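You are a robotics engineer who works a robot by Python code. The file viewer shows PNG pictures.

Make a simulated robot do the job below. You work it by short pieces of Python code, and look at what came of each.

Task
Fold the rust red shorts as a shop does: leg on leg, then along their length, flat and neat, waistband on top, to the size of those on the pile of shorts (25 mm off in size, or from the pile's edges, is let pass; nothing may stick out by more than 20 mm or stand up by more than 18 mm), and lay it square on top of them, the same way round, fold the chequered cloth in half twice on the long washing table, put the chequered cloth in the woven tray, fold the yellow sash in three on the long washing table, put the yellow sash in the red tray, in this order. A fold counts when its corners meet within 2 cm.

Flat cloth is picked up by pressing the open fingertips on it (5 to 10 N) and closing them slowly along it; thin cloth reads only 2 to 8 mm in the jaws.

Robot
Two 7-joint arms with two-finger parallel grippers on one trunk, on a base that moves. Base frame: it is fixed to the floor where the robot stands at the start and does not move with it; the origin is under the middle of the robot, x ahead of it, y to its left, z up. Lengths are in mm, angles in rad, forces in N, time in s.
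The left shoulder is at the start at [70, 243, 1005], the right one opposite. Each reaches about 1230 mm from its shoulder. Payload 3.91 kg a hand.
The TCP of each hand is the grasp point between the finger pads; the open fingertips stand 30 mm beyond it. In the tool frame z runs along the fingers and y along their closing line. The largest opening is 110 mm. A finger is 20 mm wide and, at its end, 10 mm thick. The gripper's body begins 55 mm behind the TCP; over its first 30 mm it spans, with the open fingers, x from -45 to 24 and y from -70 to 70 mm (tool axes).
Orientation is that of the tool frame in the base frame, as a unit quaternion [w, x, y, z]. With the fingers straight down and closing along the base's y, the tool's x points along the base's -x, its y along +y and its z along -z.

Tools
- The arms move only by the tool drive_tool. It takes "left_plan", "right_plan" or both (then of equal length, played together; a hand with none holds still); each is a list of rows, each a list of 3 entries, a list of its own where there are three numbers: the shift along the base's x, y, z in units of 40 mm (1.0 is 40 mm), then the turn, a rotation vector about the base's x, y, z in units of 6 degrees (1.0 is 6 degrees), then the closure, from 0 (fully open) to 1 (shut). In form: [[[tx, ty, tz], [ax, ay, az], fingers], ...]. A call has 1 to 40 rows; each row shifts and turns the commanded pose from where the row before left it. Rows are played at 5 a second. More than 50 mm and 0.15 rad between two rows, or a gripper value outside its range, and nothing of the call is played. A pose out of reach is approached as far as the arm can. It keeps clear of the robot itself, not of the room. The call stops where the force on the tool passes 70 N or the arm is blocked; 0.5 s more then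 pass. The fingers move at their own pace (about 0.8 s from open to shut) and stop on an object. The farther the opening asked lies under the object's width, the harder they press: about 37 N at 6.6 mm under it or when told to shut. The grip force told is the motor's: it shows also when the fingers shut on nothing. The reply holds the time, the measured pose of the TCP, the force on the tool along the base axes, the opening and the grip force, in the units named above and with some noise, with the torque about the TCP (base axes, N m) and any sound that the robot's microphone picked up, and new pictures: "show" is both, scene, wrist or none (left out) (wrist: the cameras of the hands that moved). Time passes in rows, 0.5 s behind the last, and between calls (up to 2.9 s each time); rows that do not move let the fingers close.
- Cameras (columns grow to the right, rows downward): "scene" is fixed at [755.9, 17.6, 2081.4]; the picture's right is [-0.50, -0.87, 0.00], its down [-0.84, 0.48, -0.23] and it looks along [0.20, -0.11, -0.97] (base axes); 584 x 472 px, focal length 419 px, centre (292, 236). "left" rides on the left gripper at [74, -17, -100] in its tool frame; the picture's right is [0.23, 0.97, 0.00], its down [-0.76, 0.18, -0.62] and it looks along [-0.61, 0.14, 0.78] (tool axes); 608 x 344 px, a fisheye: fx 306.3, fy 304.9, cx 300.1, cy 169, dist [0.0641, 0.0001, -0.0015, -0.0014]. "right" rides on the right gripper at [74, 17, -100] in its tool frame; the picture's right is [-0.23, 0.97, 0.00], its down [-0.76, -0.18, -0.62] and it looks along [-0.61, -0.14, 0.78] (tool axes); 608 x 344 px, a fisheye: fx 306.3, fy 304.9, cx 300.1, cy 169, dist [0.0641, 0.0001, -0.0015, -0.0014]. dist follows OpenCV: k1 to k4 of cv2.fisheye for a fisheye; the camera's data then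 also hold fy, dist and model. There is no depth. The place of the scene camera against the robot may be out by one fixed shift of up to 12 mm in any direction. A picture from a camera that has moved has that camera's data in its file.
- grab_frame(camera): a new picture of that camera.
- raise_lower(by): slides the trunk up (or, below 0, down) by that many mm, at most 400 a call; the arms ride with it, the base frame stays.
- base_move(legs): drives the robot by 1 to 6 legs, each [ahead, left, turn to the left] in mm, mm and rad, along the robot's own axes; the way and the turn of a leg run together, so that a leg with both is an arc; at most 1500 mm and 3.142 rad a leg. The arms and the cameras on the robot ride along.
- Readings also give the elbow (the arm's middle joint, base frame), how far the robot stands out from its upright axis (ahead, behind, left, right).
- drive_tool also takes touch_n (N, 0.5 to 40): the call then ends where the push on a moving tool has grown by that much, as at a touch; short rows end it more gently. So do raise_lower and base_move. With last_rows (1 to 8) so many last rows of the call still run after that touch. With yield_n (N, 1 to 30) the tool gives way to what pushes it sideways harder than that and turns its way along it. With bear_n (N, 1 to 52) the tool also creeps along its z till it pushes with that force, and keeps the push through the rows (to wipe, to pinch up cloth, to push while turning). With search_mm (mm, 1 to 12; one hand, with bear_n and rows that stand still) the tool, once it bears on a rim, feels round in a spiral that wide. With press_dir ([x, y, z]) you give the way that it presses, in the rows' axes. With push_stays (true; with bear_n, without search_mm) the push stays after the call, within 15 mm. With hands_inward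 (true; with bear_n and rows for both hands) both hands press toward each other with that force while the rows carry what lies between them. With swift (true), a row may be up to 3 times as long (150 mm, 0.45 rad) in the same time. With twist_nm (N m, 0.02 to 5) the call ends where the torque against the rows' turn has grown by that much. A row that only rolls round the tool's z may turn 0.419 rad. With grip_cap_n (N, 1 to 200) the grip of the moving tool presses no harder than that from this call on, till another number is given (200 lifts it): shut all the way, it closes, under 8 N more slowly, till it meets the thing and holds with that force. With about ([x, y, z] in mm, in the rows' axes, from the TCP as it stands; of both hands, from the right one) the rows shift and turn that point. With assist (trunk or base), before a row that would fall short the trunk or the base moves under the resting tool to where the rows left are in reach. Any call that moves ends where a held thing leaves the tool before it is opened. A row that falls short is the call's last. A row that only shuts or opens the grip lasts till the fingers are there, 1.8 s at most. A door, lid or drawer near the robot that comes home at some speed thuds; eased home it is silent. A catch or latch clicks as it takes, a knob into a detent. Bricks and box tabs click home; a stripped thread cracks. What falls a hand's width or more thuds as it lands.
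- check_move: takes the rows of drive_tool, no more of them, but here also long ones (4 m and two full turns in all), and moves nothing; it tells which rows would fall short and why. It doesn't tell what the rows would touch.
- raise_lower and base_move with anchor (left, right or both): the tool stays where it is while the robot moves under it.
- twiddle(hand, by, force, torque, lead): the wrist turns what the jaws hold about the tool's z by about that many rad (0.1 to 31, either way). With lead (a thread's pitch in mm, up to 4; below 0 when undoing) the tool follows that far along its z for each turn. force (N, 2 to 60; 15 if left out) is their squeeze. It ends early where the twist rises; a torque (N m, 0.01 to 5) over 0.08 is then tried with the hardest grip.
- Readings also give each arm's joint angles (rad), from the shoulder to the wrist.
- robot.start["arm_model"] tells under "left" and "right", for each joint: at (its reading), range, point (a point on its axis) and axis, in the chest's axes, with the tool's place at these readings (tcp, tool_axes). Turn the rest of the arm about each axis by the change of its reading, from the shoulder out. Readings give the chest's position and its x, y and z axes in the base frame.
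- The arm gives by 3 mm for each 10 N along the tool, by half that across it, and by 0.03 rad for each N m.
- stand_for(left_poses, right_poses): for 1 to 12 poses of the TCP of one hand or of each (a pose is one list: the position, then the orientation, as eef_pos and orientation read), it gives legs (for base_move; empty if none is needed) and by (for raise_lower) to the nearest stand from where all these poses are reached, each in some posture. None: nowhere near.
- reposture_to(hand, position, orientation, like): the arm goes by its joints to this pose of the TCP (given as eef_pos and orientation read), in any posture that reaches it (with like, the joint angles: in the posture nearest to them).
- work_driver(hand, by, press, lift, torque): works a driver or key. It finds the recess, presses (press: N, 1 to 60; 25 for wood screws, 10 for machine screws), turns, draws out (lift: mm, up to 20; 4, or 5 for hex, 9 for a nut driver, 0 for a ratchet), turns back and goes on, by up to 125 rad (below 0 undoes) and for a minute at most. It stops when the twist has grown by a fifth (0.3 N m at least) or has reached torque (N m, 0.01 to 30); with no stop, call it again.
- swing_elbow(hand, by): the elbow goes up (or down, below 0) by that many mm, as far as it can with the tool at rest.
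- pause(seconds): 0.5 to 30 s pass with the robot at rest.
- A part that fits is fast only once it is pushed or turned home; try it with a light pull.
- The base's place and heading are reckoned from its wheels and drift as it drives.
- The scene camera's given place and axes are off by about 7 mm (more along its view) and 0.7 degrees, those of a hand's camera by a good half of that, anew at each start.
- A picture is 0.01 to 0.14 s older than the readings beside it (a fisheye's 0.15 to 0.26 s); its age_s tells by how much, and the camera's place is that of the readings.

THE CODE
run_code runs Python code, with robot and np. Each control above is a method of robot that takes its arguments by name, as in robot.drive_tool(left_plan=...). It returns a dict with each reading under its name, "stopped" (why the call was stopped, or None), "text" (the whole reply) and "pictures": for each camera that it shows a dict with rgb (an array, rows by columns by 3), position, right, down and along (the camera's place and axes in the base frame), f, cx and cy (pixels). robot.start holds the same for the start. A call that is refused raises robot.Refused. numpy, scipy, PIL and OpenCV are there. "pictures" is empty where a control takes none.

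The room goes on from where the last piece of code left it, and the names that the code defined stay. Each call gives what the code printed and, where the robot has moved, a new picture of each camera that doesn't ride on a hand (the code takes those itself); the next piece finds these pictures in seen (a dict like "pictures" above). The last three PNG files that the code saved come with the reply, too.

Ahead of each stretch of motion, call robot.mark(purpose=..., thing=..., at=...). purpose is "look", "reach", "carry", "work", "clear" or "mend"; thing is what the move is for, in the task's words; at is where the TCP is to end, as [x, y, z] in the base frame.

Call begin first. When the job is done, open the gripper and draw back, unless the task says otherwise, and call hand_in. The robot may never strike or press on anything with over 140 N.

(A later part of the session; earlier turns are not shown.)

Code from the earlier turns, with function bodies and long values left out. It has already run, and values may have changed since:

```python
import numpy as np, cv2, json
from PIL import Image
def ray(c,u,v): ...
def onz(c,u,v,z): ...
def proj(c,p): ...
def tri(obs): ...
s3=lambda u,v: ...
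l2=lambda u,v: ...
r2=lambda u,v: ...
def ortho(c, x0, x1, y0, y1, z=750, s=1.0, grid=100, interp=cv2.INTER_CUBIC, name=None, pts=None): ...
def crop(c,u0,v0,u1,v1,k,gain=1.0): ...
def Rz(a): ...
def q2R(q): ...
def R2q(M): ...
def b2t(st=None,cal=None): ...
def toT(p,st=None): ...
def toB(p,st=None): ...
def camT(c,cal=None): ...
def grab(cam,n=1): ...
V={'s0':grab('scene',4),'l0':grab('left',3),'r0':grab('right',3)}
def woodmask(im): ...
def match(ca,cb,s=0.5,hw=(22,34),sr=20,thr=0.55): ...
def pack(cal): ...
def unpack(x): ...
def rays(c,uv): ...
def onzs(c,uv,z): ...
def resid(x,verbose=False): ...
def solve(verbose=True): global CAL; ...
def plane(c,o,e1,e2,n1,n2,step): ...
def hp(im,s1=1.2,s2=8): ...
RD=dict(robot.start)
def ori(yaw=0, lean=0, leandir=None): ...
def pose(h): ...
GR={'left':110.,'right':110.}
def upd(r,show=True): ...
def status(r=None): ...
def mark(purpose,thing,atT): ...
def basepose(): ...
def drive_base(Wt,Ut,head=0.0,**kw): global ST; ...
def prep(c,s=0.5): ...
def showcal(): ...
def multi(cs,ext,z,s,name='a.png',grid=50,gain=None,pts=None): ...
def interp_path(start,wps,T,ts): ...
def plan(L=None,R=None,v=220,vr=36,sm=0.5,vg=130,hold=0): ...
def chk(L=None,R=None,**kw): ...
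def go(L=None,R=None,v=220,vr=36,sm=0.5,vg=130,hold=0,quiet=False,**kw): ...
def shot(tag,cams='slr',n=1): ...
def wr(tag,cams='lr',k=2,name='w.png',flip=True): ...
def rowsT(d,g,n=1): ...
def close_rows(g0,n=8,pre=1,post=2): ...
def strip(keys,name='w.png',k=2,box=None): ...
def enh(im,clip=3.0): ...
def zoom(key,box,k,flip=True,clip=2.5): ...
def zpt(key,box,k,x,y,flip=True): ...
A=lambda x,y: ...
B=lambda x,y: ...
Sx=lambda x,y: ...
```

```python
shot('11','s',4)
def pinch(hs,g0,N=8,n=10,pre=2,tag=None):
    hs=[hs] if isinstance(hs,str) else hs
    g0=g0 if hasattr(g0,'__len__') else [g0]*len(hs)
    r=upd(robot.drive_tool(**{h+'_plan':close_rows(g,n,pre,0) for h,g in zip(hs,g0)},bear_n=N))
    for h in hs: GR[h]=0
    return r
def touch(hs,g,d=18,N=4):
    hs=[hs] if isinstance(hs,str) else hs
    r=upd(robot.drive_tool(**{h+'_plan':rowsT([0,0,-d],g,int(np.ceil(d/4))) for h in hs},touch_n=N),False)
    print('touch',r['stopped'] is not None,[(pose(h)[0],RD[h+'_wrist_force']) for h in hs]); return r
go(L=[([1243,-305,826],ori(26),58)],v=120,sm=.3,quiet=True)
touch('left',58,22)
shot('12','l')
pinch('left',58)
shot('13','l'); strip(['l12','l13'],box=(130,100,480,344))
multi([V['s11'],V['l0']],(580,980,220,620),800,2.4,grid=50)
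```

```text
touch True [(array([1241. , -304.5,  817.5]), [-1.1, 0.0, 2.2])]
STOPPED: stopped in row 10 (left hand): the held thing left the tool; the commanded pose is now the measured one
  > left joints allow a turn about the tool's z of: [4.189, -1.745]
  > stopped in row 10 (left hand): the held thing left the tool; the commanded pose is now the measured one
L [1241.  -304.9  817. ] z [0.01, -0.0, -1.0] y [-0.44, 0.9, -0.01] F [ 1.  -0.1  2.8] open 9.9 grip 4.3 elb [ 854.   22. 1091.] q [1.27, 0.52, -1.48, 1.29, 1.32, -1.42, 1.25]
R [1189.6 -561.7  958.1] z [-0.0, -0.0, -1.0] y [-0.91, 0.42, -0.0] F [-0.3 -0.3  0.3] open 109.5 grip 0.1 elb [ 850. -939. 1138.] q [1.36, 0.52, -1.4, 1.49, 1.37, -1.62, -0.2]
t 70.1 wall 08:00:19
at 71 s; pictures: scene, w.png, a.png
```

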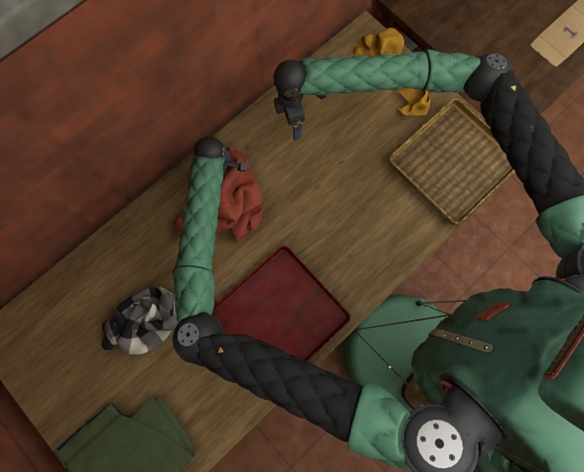

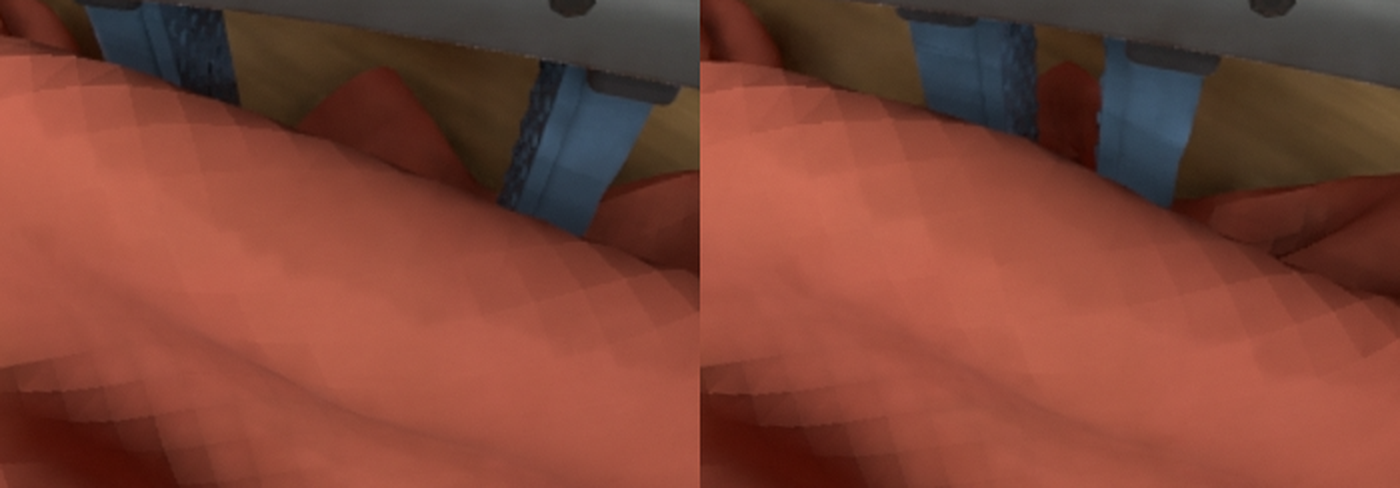

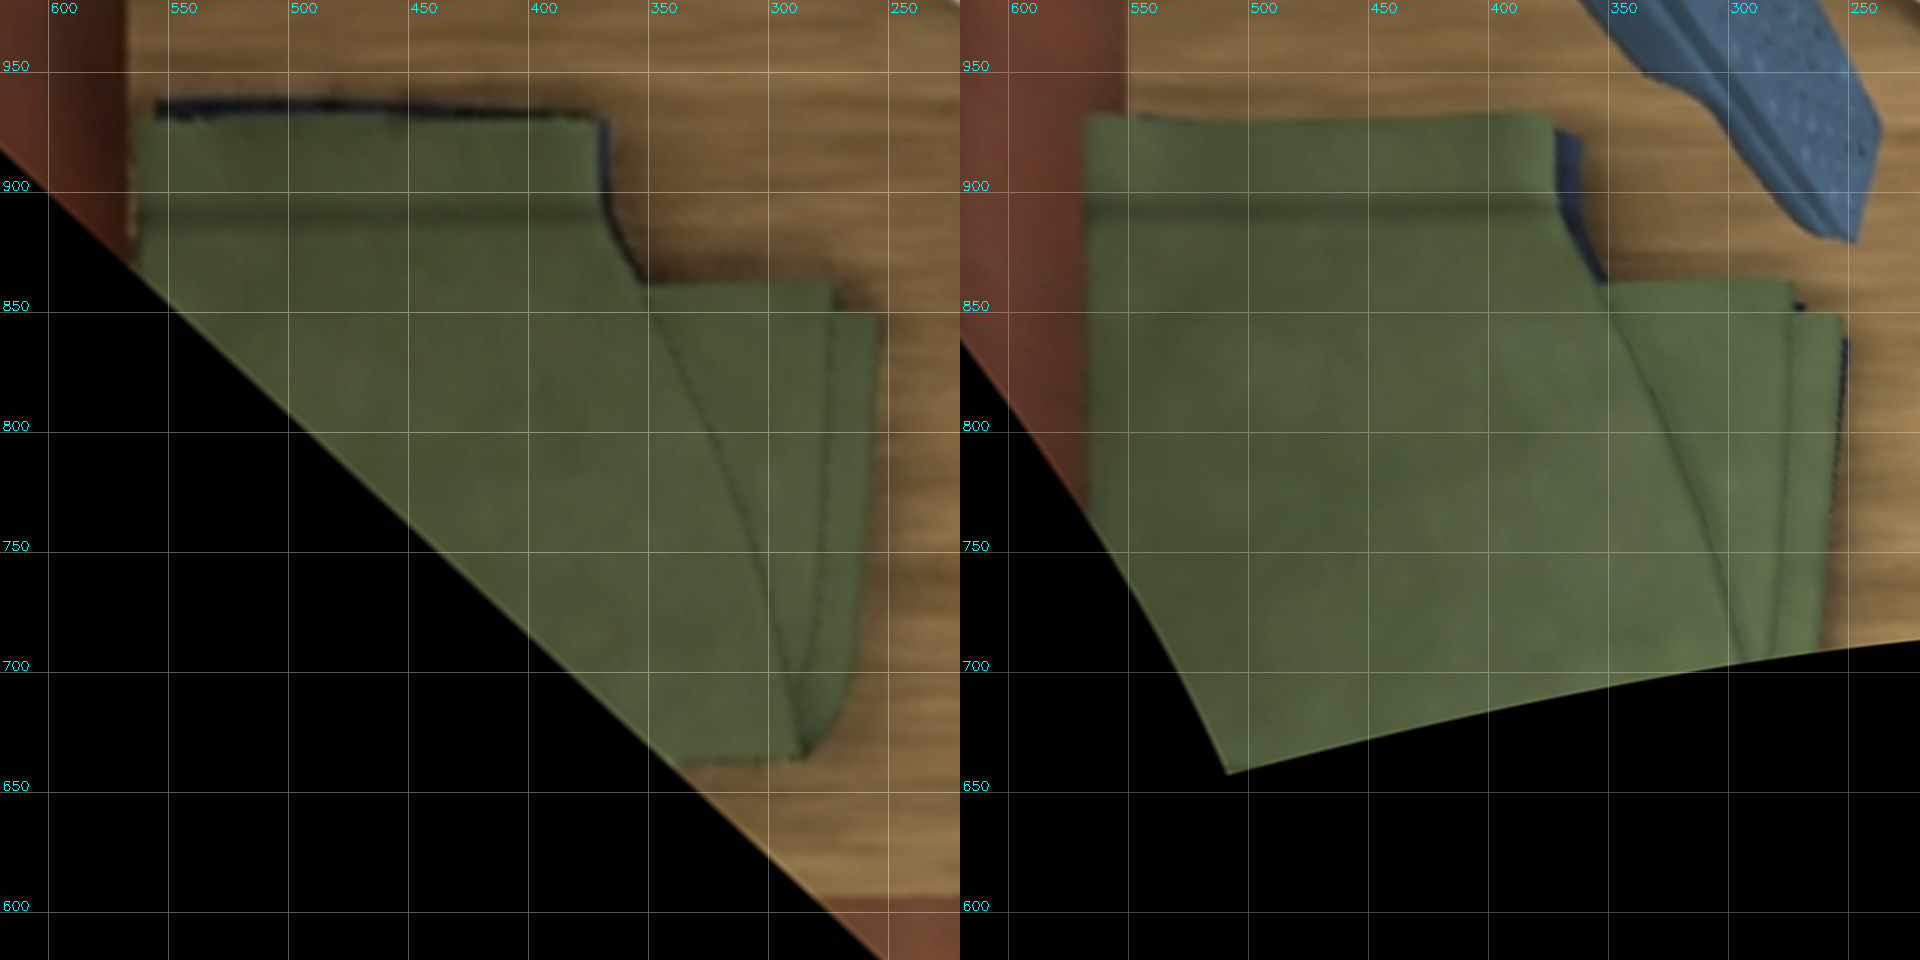

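```python
r=upd(robot.drive_tool(left_plan=rowsT([0,0,0],0,1),bear_n=6)); GR['left']=0
if RD['left_opening']>1.5:
    mark('work','rust red shorts',[1120,-330,1500])
    go(L=[([1235,-300,900],None,0),([1200,-290,1100],ori(15,5,0),0)],v=200)
shot('14','lr'); wr('14','lr',k=1)
```

```text
> left joints allow a turn about the tool's z of: [4.189, -1.745]
L [1240.5 -304.7  816.8] z [0.01, -0.01, -1.0] y [-0.44, 0.9, -0.01] F [-0.6  1.   6.2] open 6.2 grip 16.8 elb [ 855.   21. 1091.] q [1.26, 0.52, -1.48, 1.29, 1.33, -1.42, 1.25]
R [1189.4 -560.8  958.8] z [-0.0, -0.0, -1.0] y [-0.91, 0.42, -0.0] F [-0.8  0.4  0.2] open 109.5 grip 0.0 elb [ 850. -939. 1138.] q [1.36, 0.52, -1.4, 1.49, 1.37, -1.62, -0.2]
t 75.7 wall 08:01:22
  > left joints allow a turn about the tool's z of: [4.014, -1.745]
L [1200.9 -289.2 1095. ] z [0.09, 0.01, -1.0] y [-0.26, 0.97, -0.02] F [-0.1  0.1 -2.7] open 5.3 grip 37.0 elb [ 843.   77. 1218.] q [1.52, 0.65, -1.38, 1.56, 1.44, -1.68, 1.18]
R [1189.7 -562.2  957.9] z [-0.0, -0.0, -1.0] y [-0.91, 0.42, -0.0] F [-1.2  0.4  0.2] open 109.5 grip 0.0 elb [ 850. -940. 1138.] q [1.36, 0.52, -1.4, 1.49, 1.37, -1.62, -0.2]
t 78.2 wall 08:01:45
at 79 s; pictures: scene, w.png
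```

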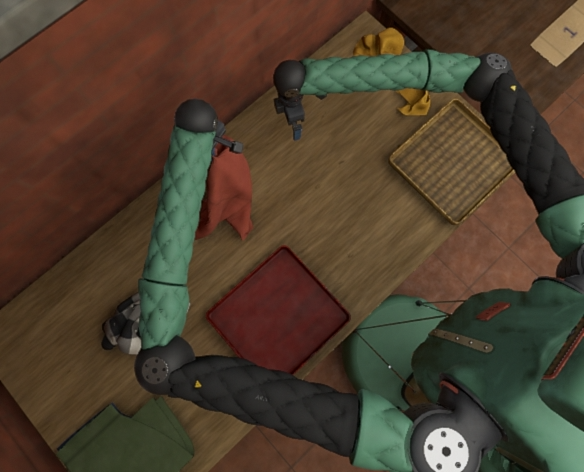

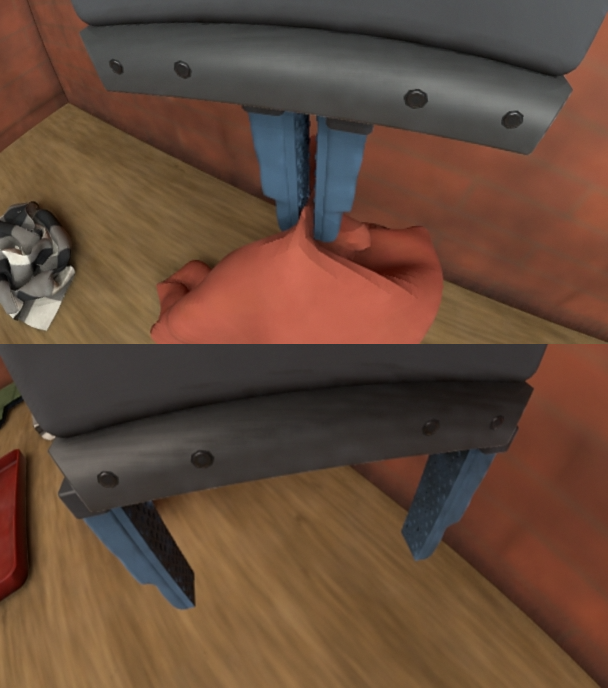

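```python
Lw=[([1130,-240,1480],ori(10,30,0),0)]; Rw=[([1060,-740,1120],ori(82,60),110)]
r=chk(Lw,Rw)
if 'every row' in r['text']:
    go(Lw,Rw,v=180,hold=3); shot('15','slr',2); wr('15','lr',k=2)
```

```text
check 12 rows: every row is in reach
  > left joints allow a turn about the tool's z of: [4.014, -1.92]
  > right joints allow a turn about the tool's z of: [4.189, -2.269]
L [1127.6 -240.5 1480.4] z [0.5, 0.01, -0.87] y [-0.16, 0.98, -0.08] F [-0.4 -0.2 -2.8] open 5.3 grip 36.3 elb [ 793.  116. 1383.] q [1.9, 0.73, -1.2, 1.66, 1.42, -1.82, 1.08]
R [1059.9 -739.8 1119.7] z [0.12, 0.86, -0.5] y [-0.99, 0.14, 0.0] F [-0.6 -1.7  0.8] open 109.5 grip 0.1 elb [  616. -1159.  1097.] q [0.97, 1.07, -0.83, 1.86, 2.12, -1.1, -0.88]
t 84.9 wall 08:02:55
at 88 s; pictures: scene, w.png
```

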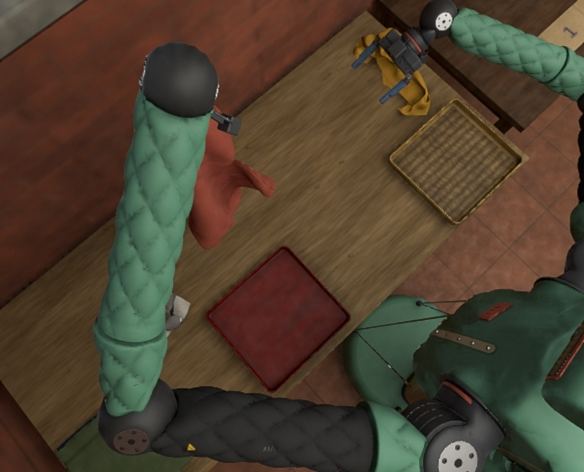

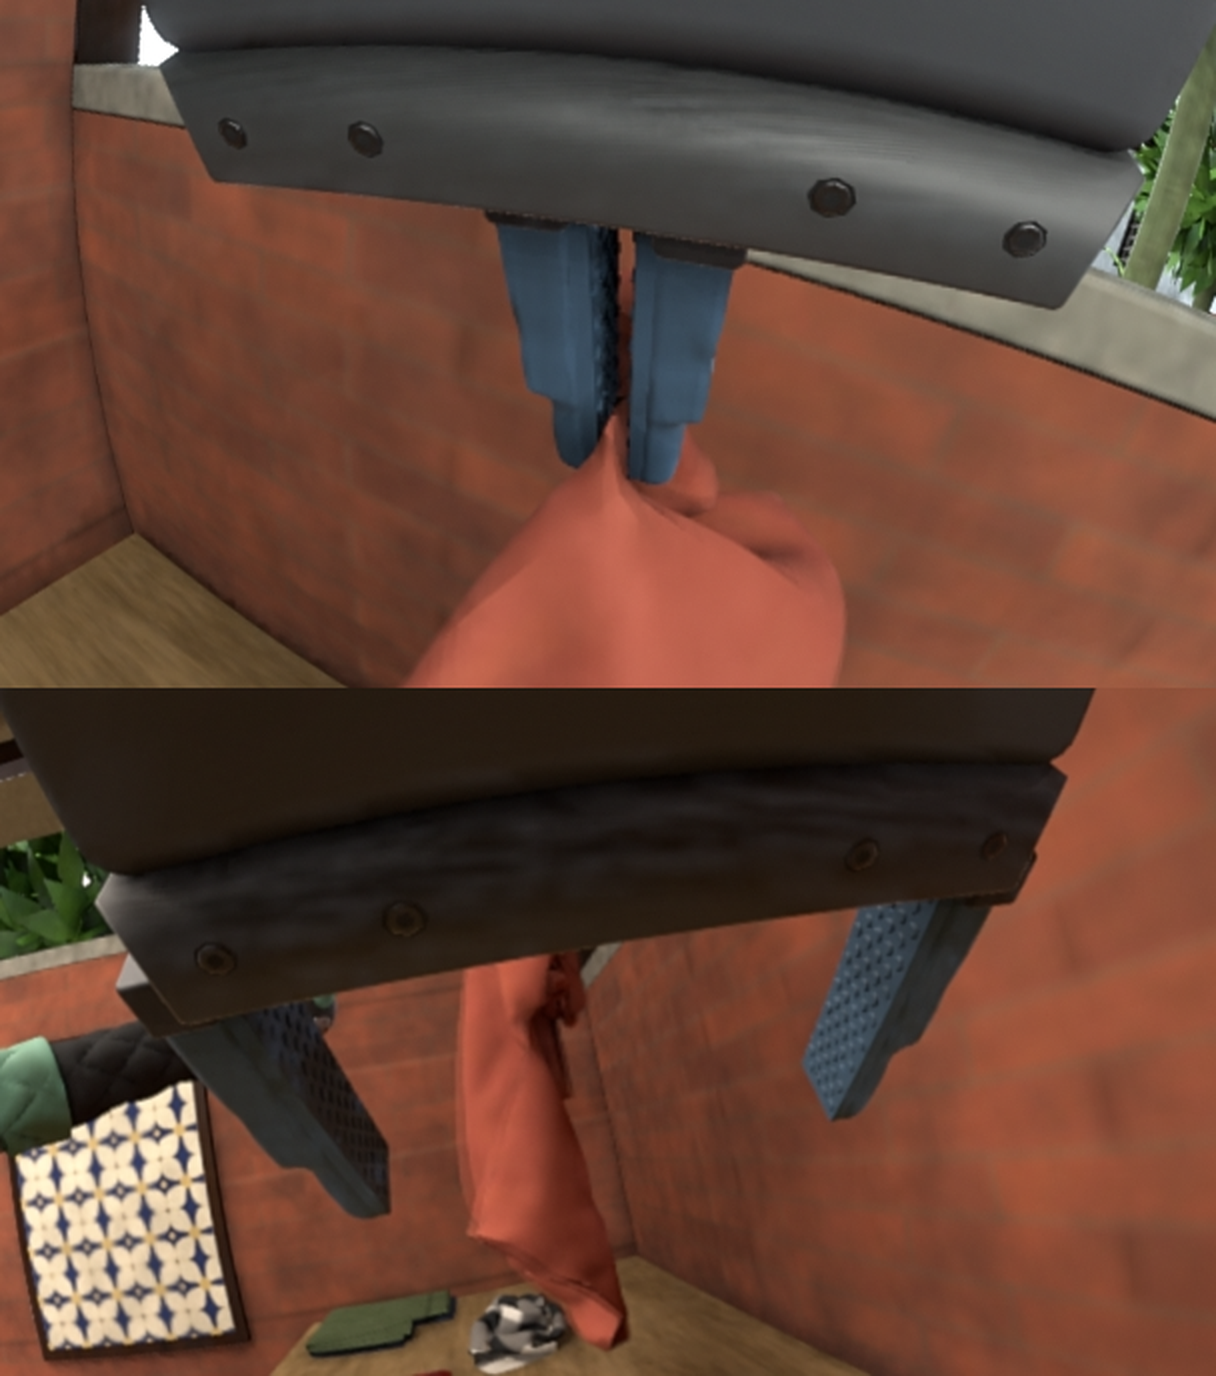

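```python
shot('15','sr',5)
a=zoom('r15',(200,120,340,344),6); b=zoom('s15',(170,110,290,260),8,False)
b=np.pad(b,((0,a.shape[0]-b.shape[0]),(0,0),(0,0)))
Image.fromarray(np.hstack([a,b])).save('a.png')
```

```text
at 92 s; pictures: a.png
```

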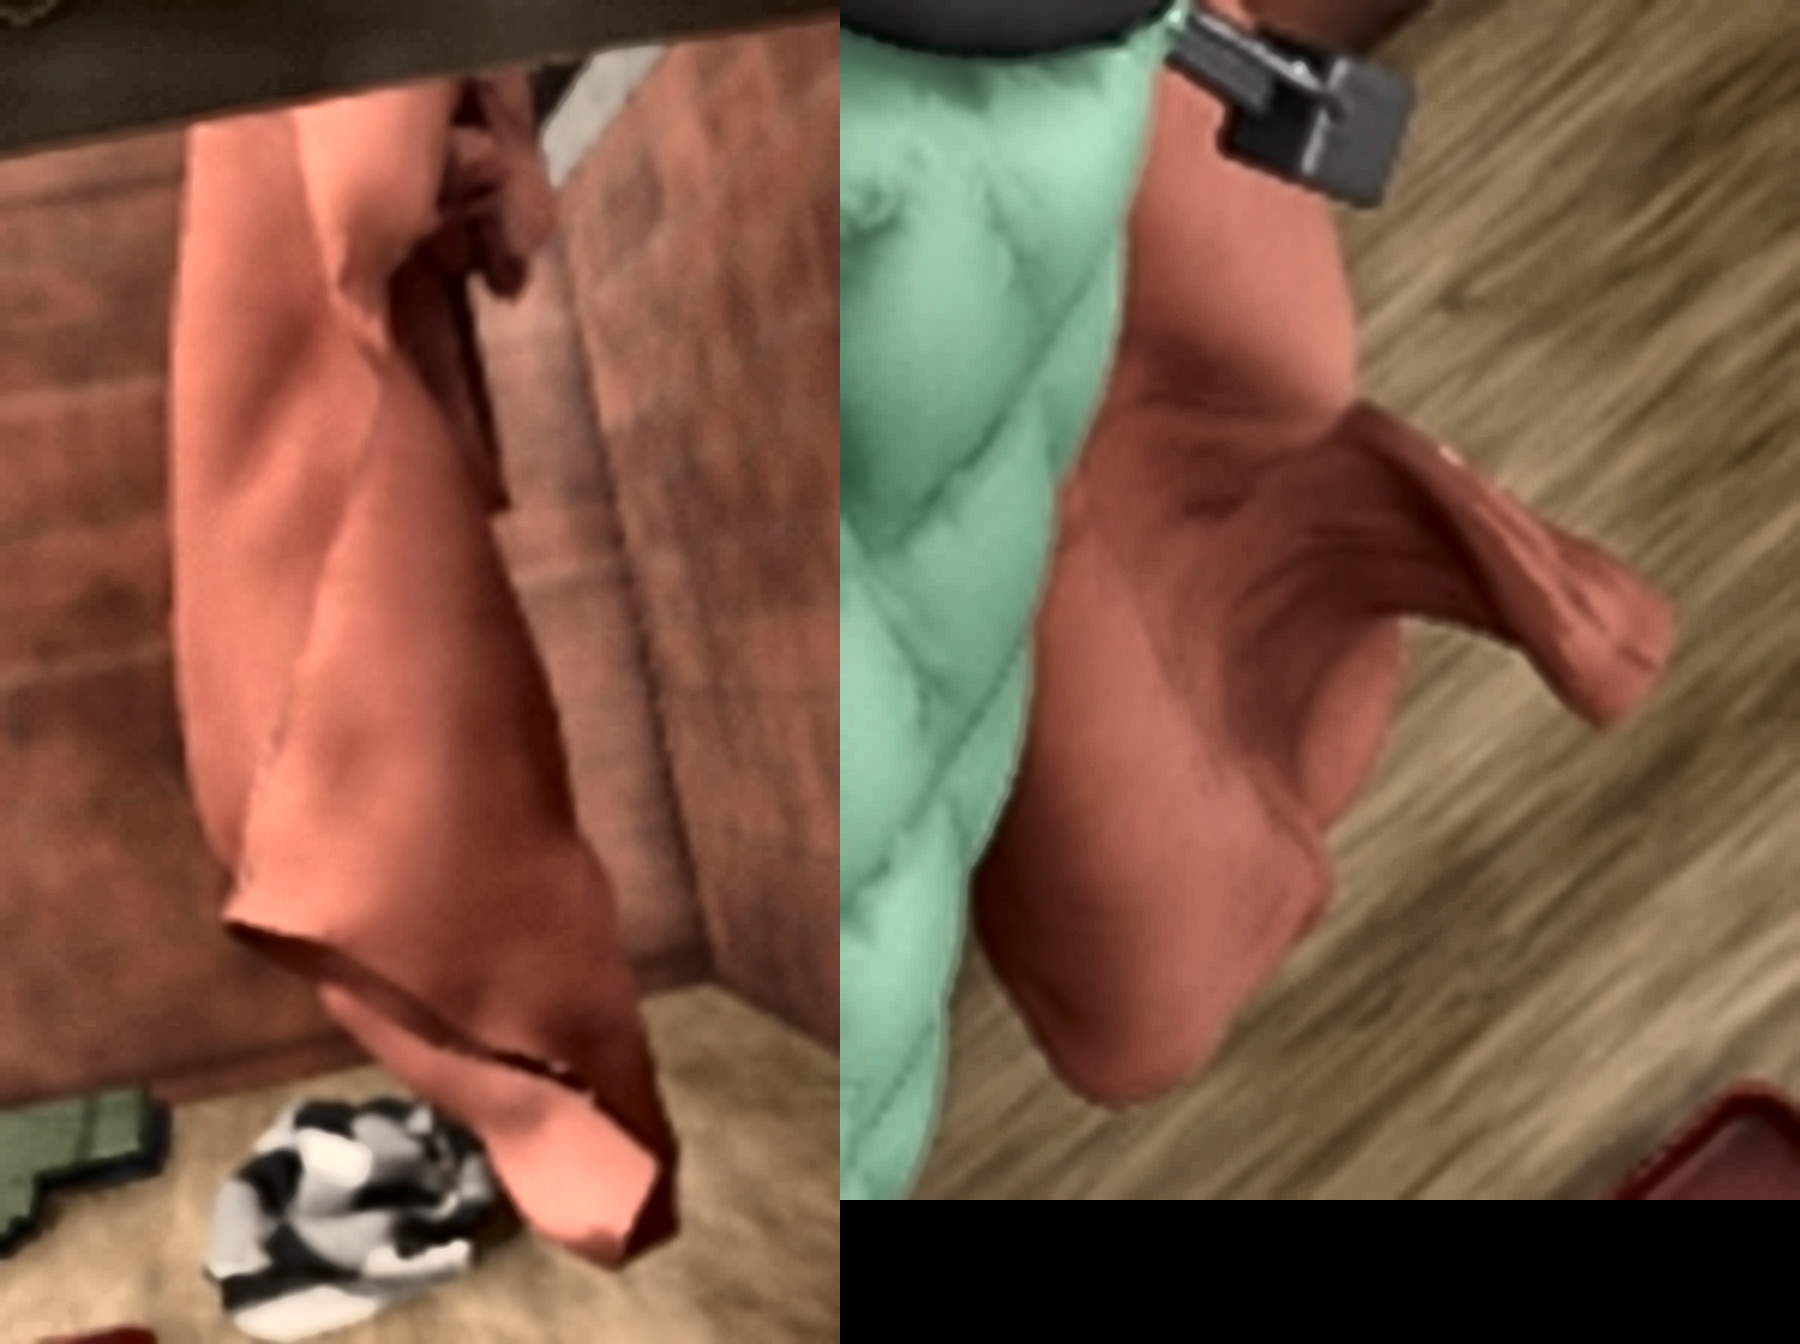

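```python
A=lambda x,y:zpt('r15',(200,120),6,x,y); Sx=lambda x,y:zpt('s15',(170,110),8,x-840,y,False)
for a in [(225,915),(620,1265),(655,1165),(320,990),(360,330),(505,510),(515,295)]:
    print(a)
    for s in [(1610,725),(1672,620),(1360,402),(1332,885),(1120,1105),(1405,630)]:
        p,e=tri([A(*a),Sx(*s)])
        if e[0]<14: print('   ',s,p,e[0])
```

```text
(225, 915)
    (1610, 725) [1021.9 -322.2 1035.1] 1.9
    (1672, 620) [1027.4 -359.8 1041.6] 3.6
    (1332, 885) [1032.8 -221.3 1025. ] 9.9
    (1120, 1105) [1029.9 -123.6 1011.2] 7.4
(620, 1265)
    (1405, 630) [1124.7 -312.5  903.3] 9.0
(655, 1165)
    (1405, 630) [1130.2 -310.3  927.1] 3.9
(320, 990)
    (1610, 725) [1037.  -327.3 1006.9] 9.1
    (1672, 620) [1041.6 -365.3 1015.5] 2.9
    (1332, 885) [1051.2 -223.6  990.8] 1.7
    (1120, 1105) [1051.2 -122.4  971.2] 2.2
(360, 330)
    (1360, 402) [1095.2 -306.2 1198.9] 2.0
(505, 510)
    (1360, 402) [1124.2 -318.7 1134.5] 4.6
(515, 295)
at 92 s; pictures: none, as the robot has not moved
```

```python
Lw=[([1170,-290,1415],ori(100,25,0),0)]
r=chk(Lw)
if 'every row' in r['text']:
    mark('work','rust red shorts',Lw[0][0])
    go(Lw,v=180,hold=5); shot('16','slr',3)
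    a=zoom('r16',(170,120,380,344),5); b=zoom('s16',(160,100,310,260),7,False)
    Image.fromarray(np.hstack([a,b])[:,:2000]).save('a.png'); wr('16','l',k=1)
```

```text
check 15 rows: every row is in reach
  > left joints allow a turn about the tool's z of: [5.585, -0.349]
L [1170.9 -290.5 1416.5] z [0.43, 0.01, -0.9] y [-0.89, -0.17, -0.42] F [-0.5 -0.4 -1.7] open 5.2 grip 36.9 elb [ 825.   79. 1366.] q [1.84, 0.64, -1.25, 1.59, 1.41, -1.79, 2.66]
R [1060.1 -739.8 1119.8] z [0.12, 0.86, -0.5] y [-0.99, 0.14, 0.0] F [-0.2  0.4 -0.2] open 109.5 grip 0.1 elb [  616. -1162.  1099.] q [0.99, 1.08, -0.84, 1.86, 2.13, -1.09, -0.89]
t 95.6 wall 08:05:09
at 100 s; pictures: scene, a.png, w.png
```

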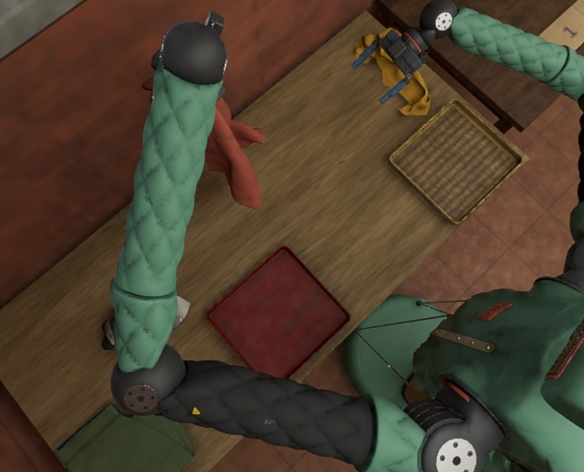

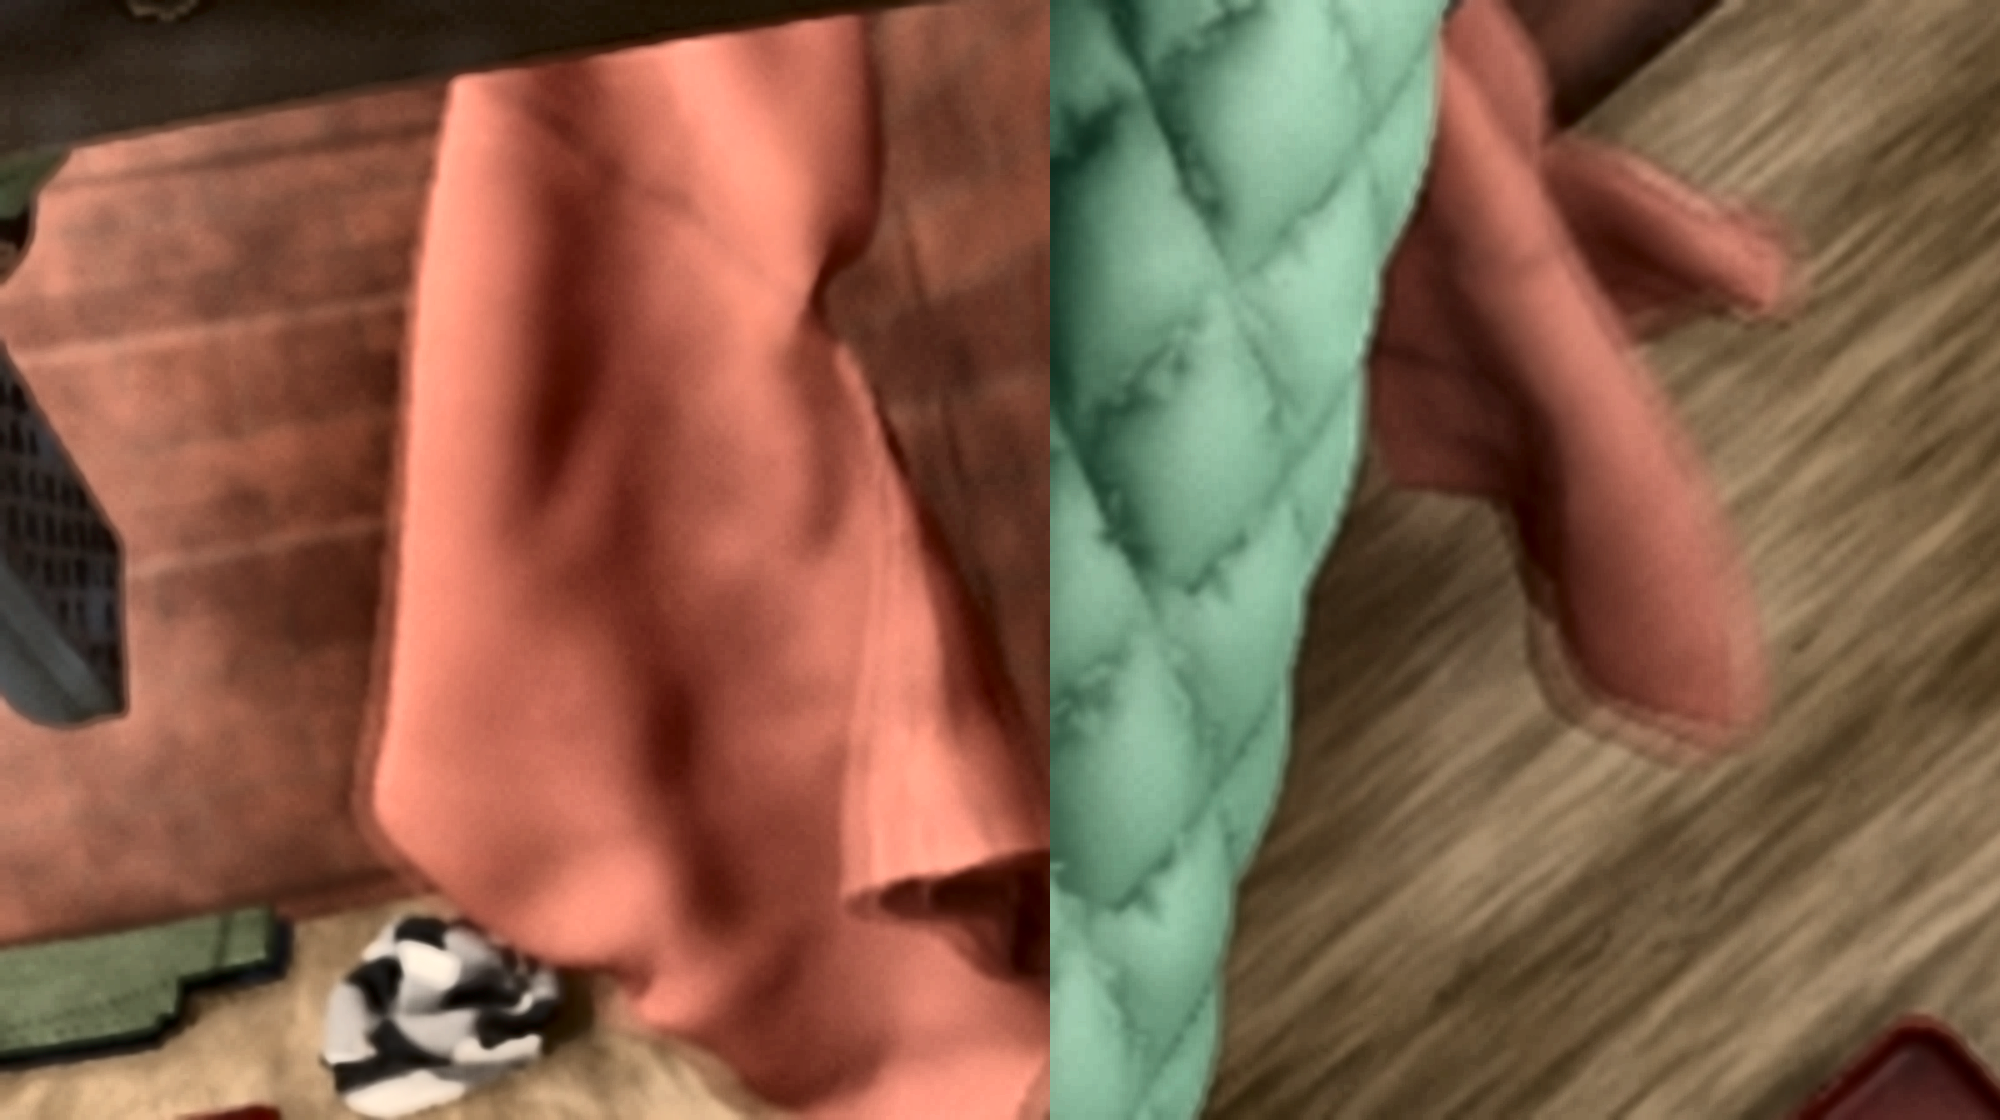

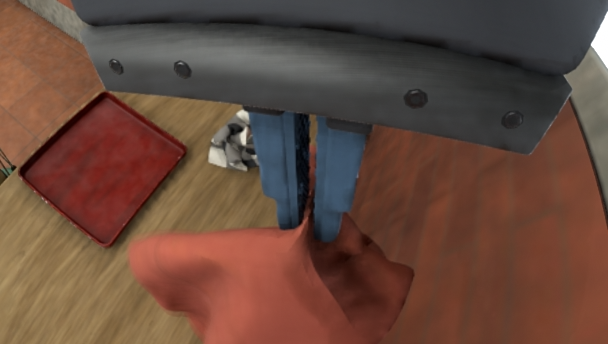

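```python
shot('16','slr',1)
a=zoom('r16',(200,120,440,344),4); b=zoom('s16',(125,50,290,225),5,False)
b=np.pad(b,((0,a.shape[0]-b.shape[0]),(0,0),(0,0)))
Image.fromarray(np.hstack([a,b])).save('a.png')
Image.fromarray(zoom('l16',(110,170,440,344),4)).save('b.png')
```

```text
at 104 s; pictures: a.png, b.png
```

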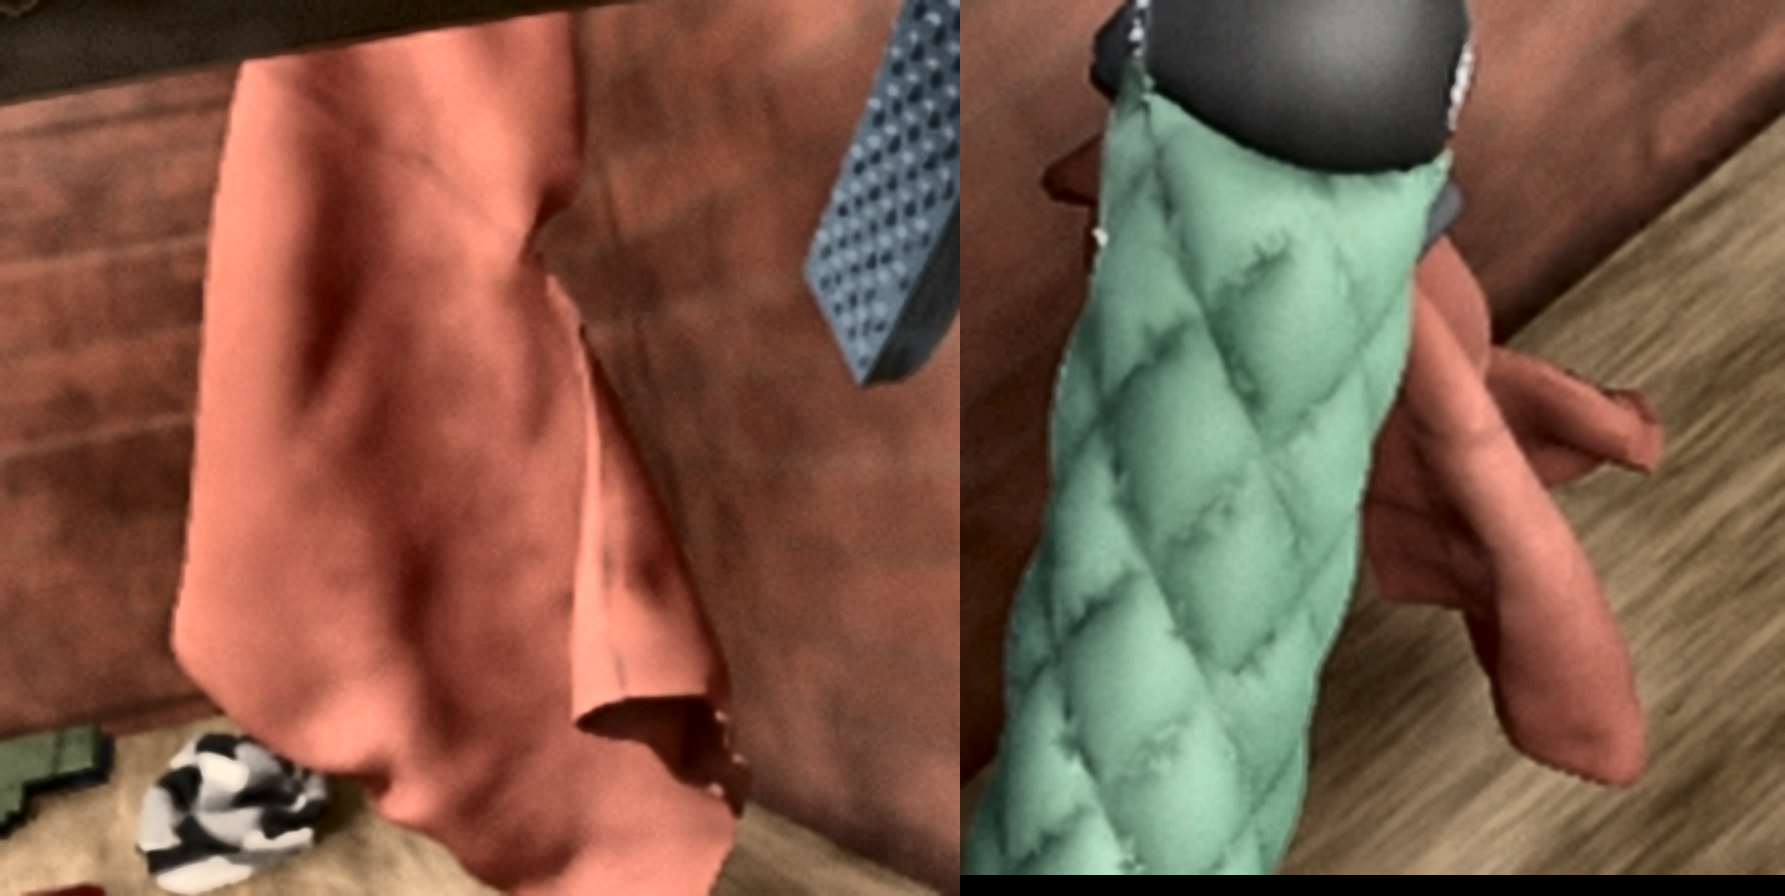

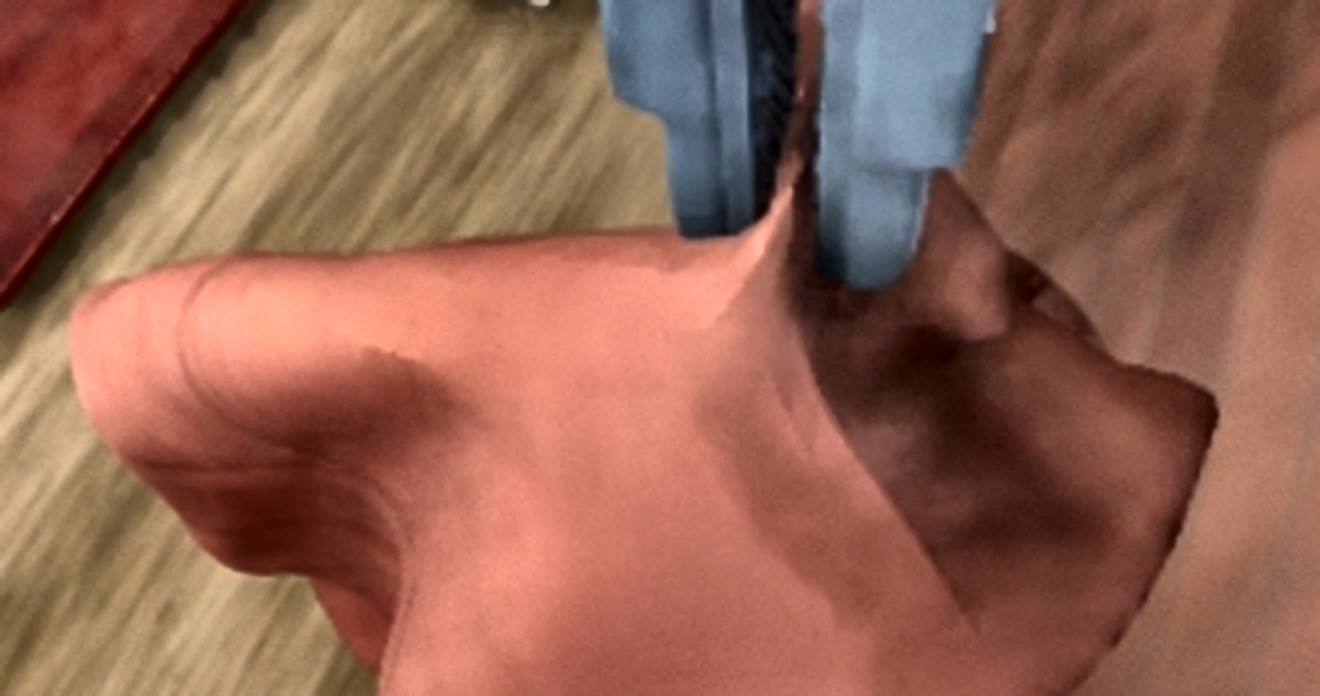

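```python
Lw=[([1140,-280,1415],ori(5,22,0),0),([1110,-270,1415],ori(-85,22,0),0)]
r=chk(Lw)
if 'every row' in r['text']:
    mark('work','rust red shorts',Lw[-1][0])
    go(Lw,v=180,vr=40,sm=.8,hold=6); shot('17','slr',1)
    a=zoom('r17',(150,120,400,344),4); b=zoom('s17',(145,70,310,245),5,False)
    b=np.pad(b,((0,a.shape[0]-b.shape[0]),(0,0),(0,0)))
    Image.fromarray(np.hstack([a,b])).save('a.png'); wr('17','l',k=1)
```

```text
check 29 rows: every row is in reach
  > left joints allow a turn about the tool's z of: [2.443, -3.491]
L [1111.7 -269.6 1413.2] z [0.37, 0.01, -0.93] y [0.93, 0.09, 0.37] F [ 0.2 -0.  -3.1] open 5.1 grip 37.0 elb [ 797.  116. 1378.] q [1.88, 0.73, -1.29, 1.71, 1.54, -1.82, -0.49]
R [1060.1 -739.8 1119.9] z [0.12, 0.86, -0.5] y [-0.99, 0.14, 0.0] F [0.8 0.4 0.3] open 109.5 grip 0.0 elb [  614. -1160.  1104.] q [0.98, 1.08, -0.84, 1.86, 2.13, -1.09, -0.89]
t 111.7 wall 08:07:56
at 112 s; pictures: scene, a.png, w.png
```

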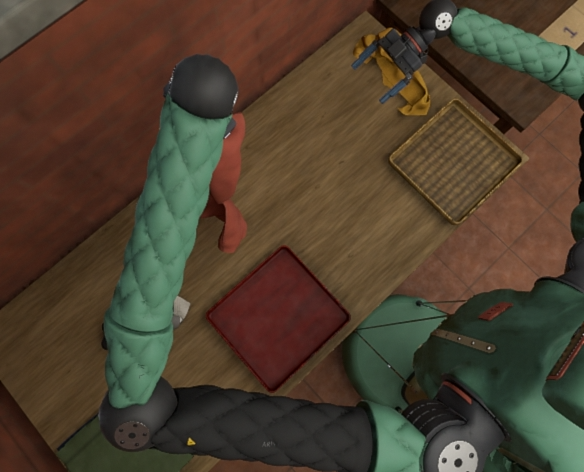

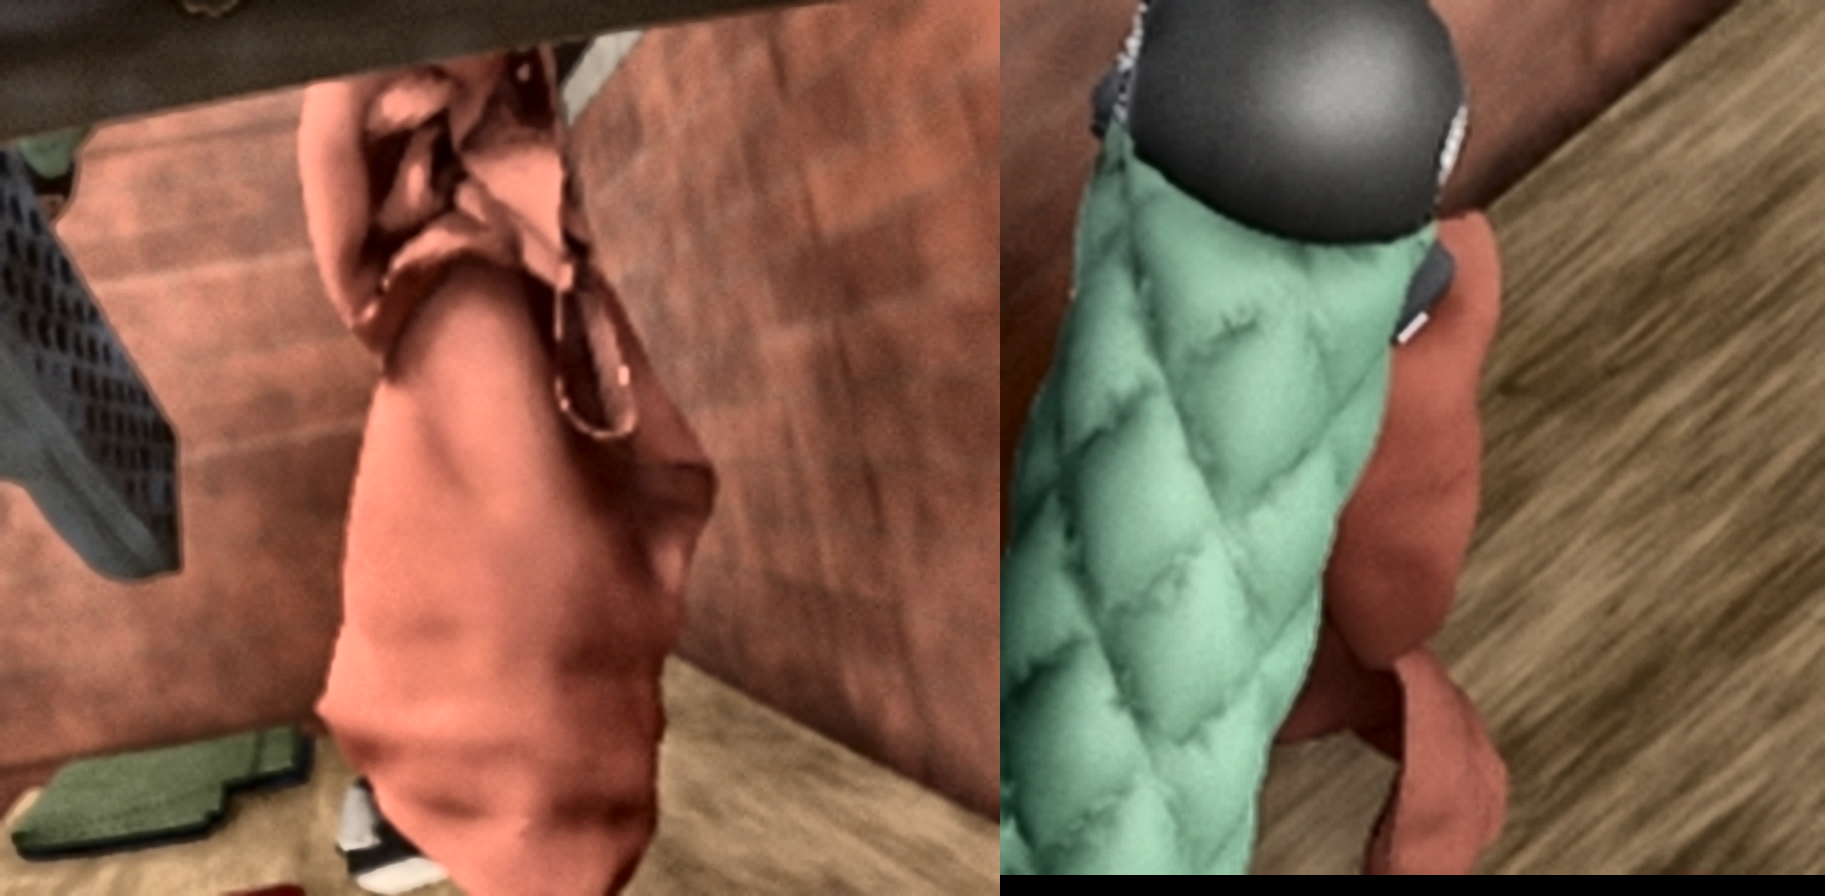

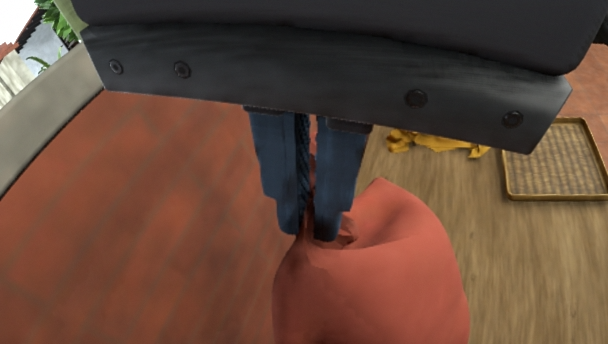

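```python
shot('17b','r',1)
c,u,v=zpt('r17',(150,120),4,600,435); d=ray(c,u,v)
for U_ in (-400,-350,-300): print(c['position']+d*(U_-c['position'][1])/d[1])
mark('reach','rust red shorts',[1140,-340,1110])
go(R=[([1150,-520,1150],ori(88,66),70)],v=200,hold=3)
shot('18','slr',1); wr('18','r',k=3)
Image.fromarray(np.hstack([zoom('r17',(230,130,340,260),7),zoom('r17b',(230,130,340,260),7)])).save('a.png')
```

```text
[1130.  -400.  1091.2]
[1141.3 -350.  1089.5]
[1152.5 -300.  1087.8]
  > right joints allow a turn about the tool's z of: [4.363, -2.269]
L [1111.4 -268.2 1415.2] z [0.37, 0.01, -0.93] y [0.92, 0.09, 0.37] F [-0.1 -0.5 -2.7] open 5.1 grip 37.4 elb [ 794.  119. 1380.] q [1.89, 0.73, -1.3, 1.71, 1.54, -1.81, -0.48]
R [1148.  -520.6 1150.8] z [0.03, 0.91, -0.41] y [-1.0, 0.04, -0.0] F [ 0.3 -0.4 -0.1] open 69.9 grip 0.1 elb [  781. -1013.  1070.] q [1.14, 0.67, -0.94, 1.68, 2.01, -1.04, -0.8]
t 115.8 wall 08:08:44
at 116 s; pictures: scene, w.png, a.png
```

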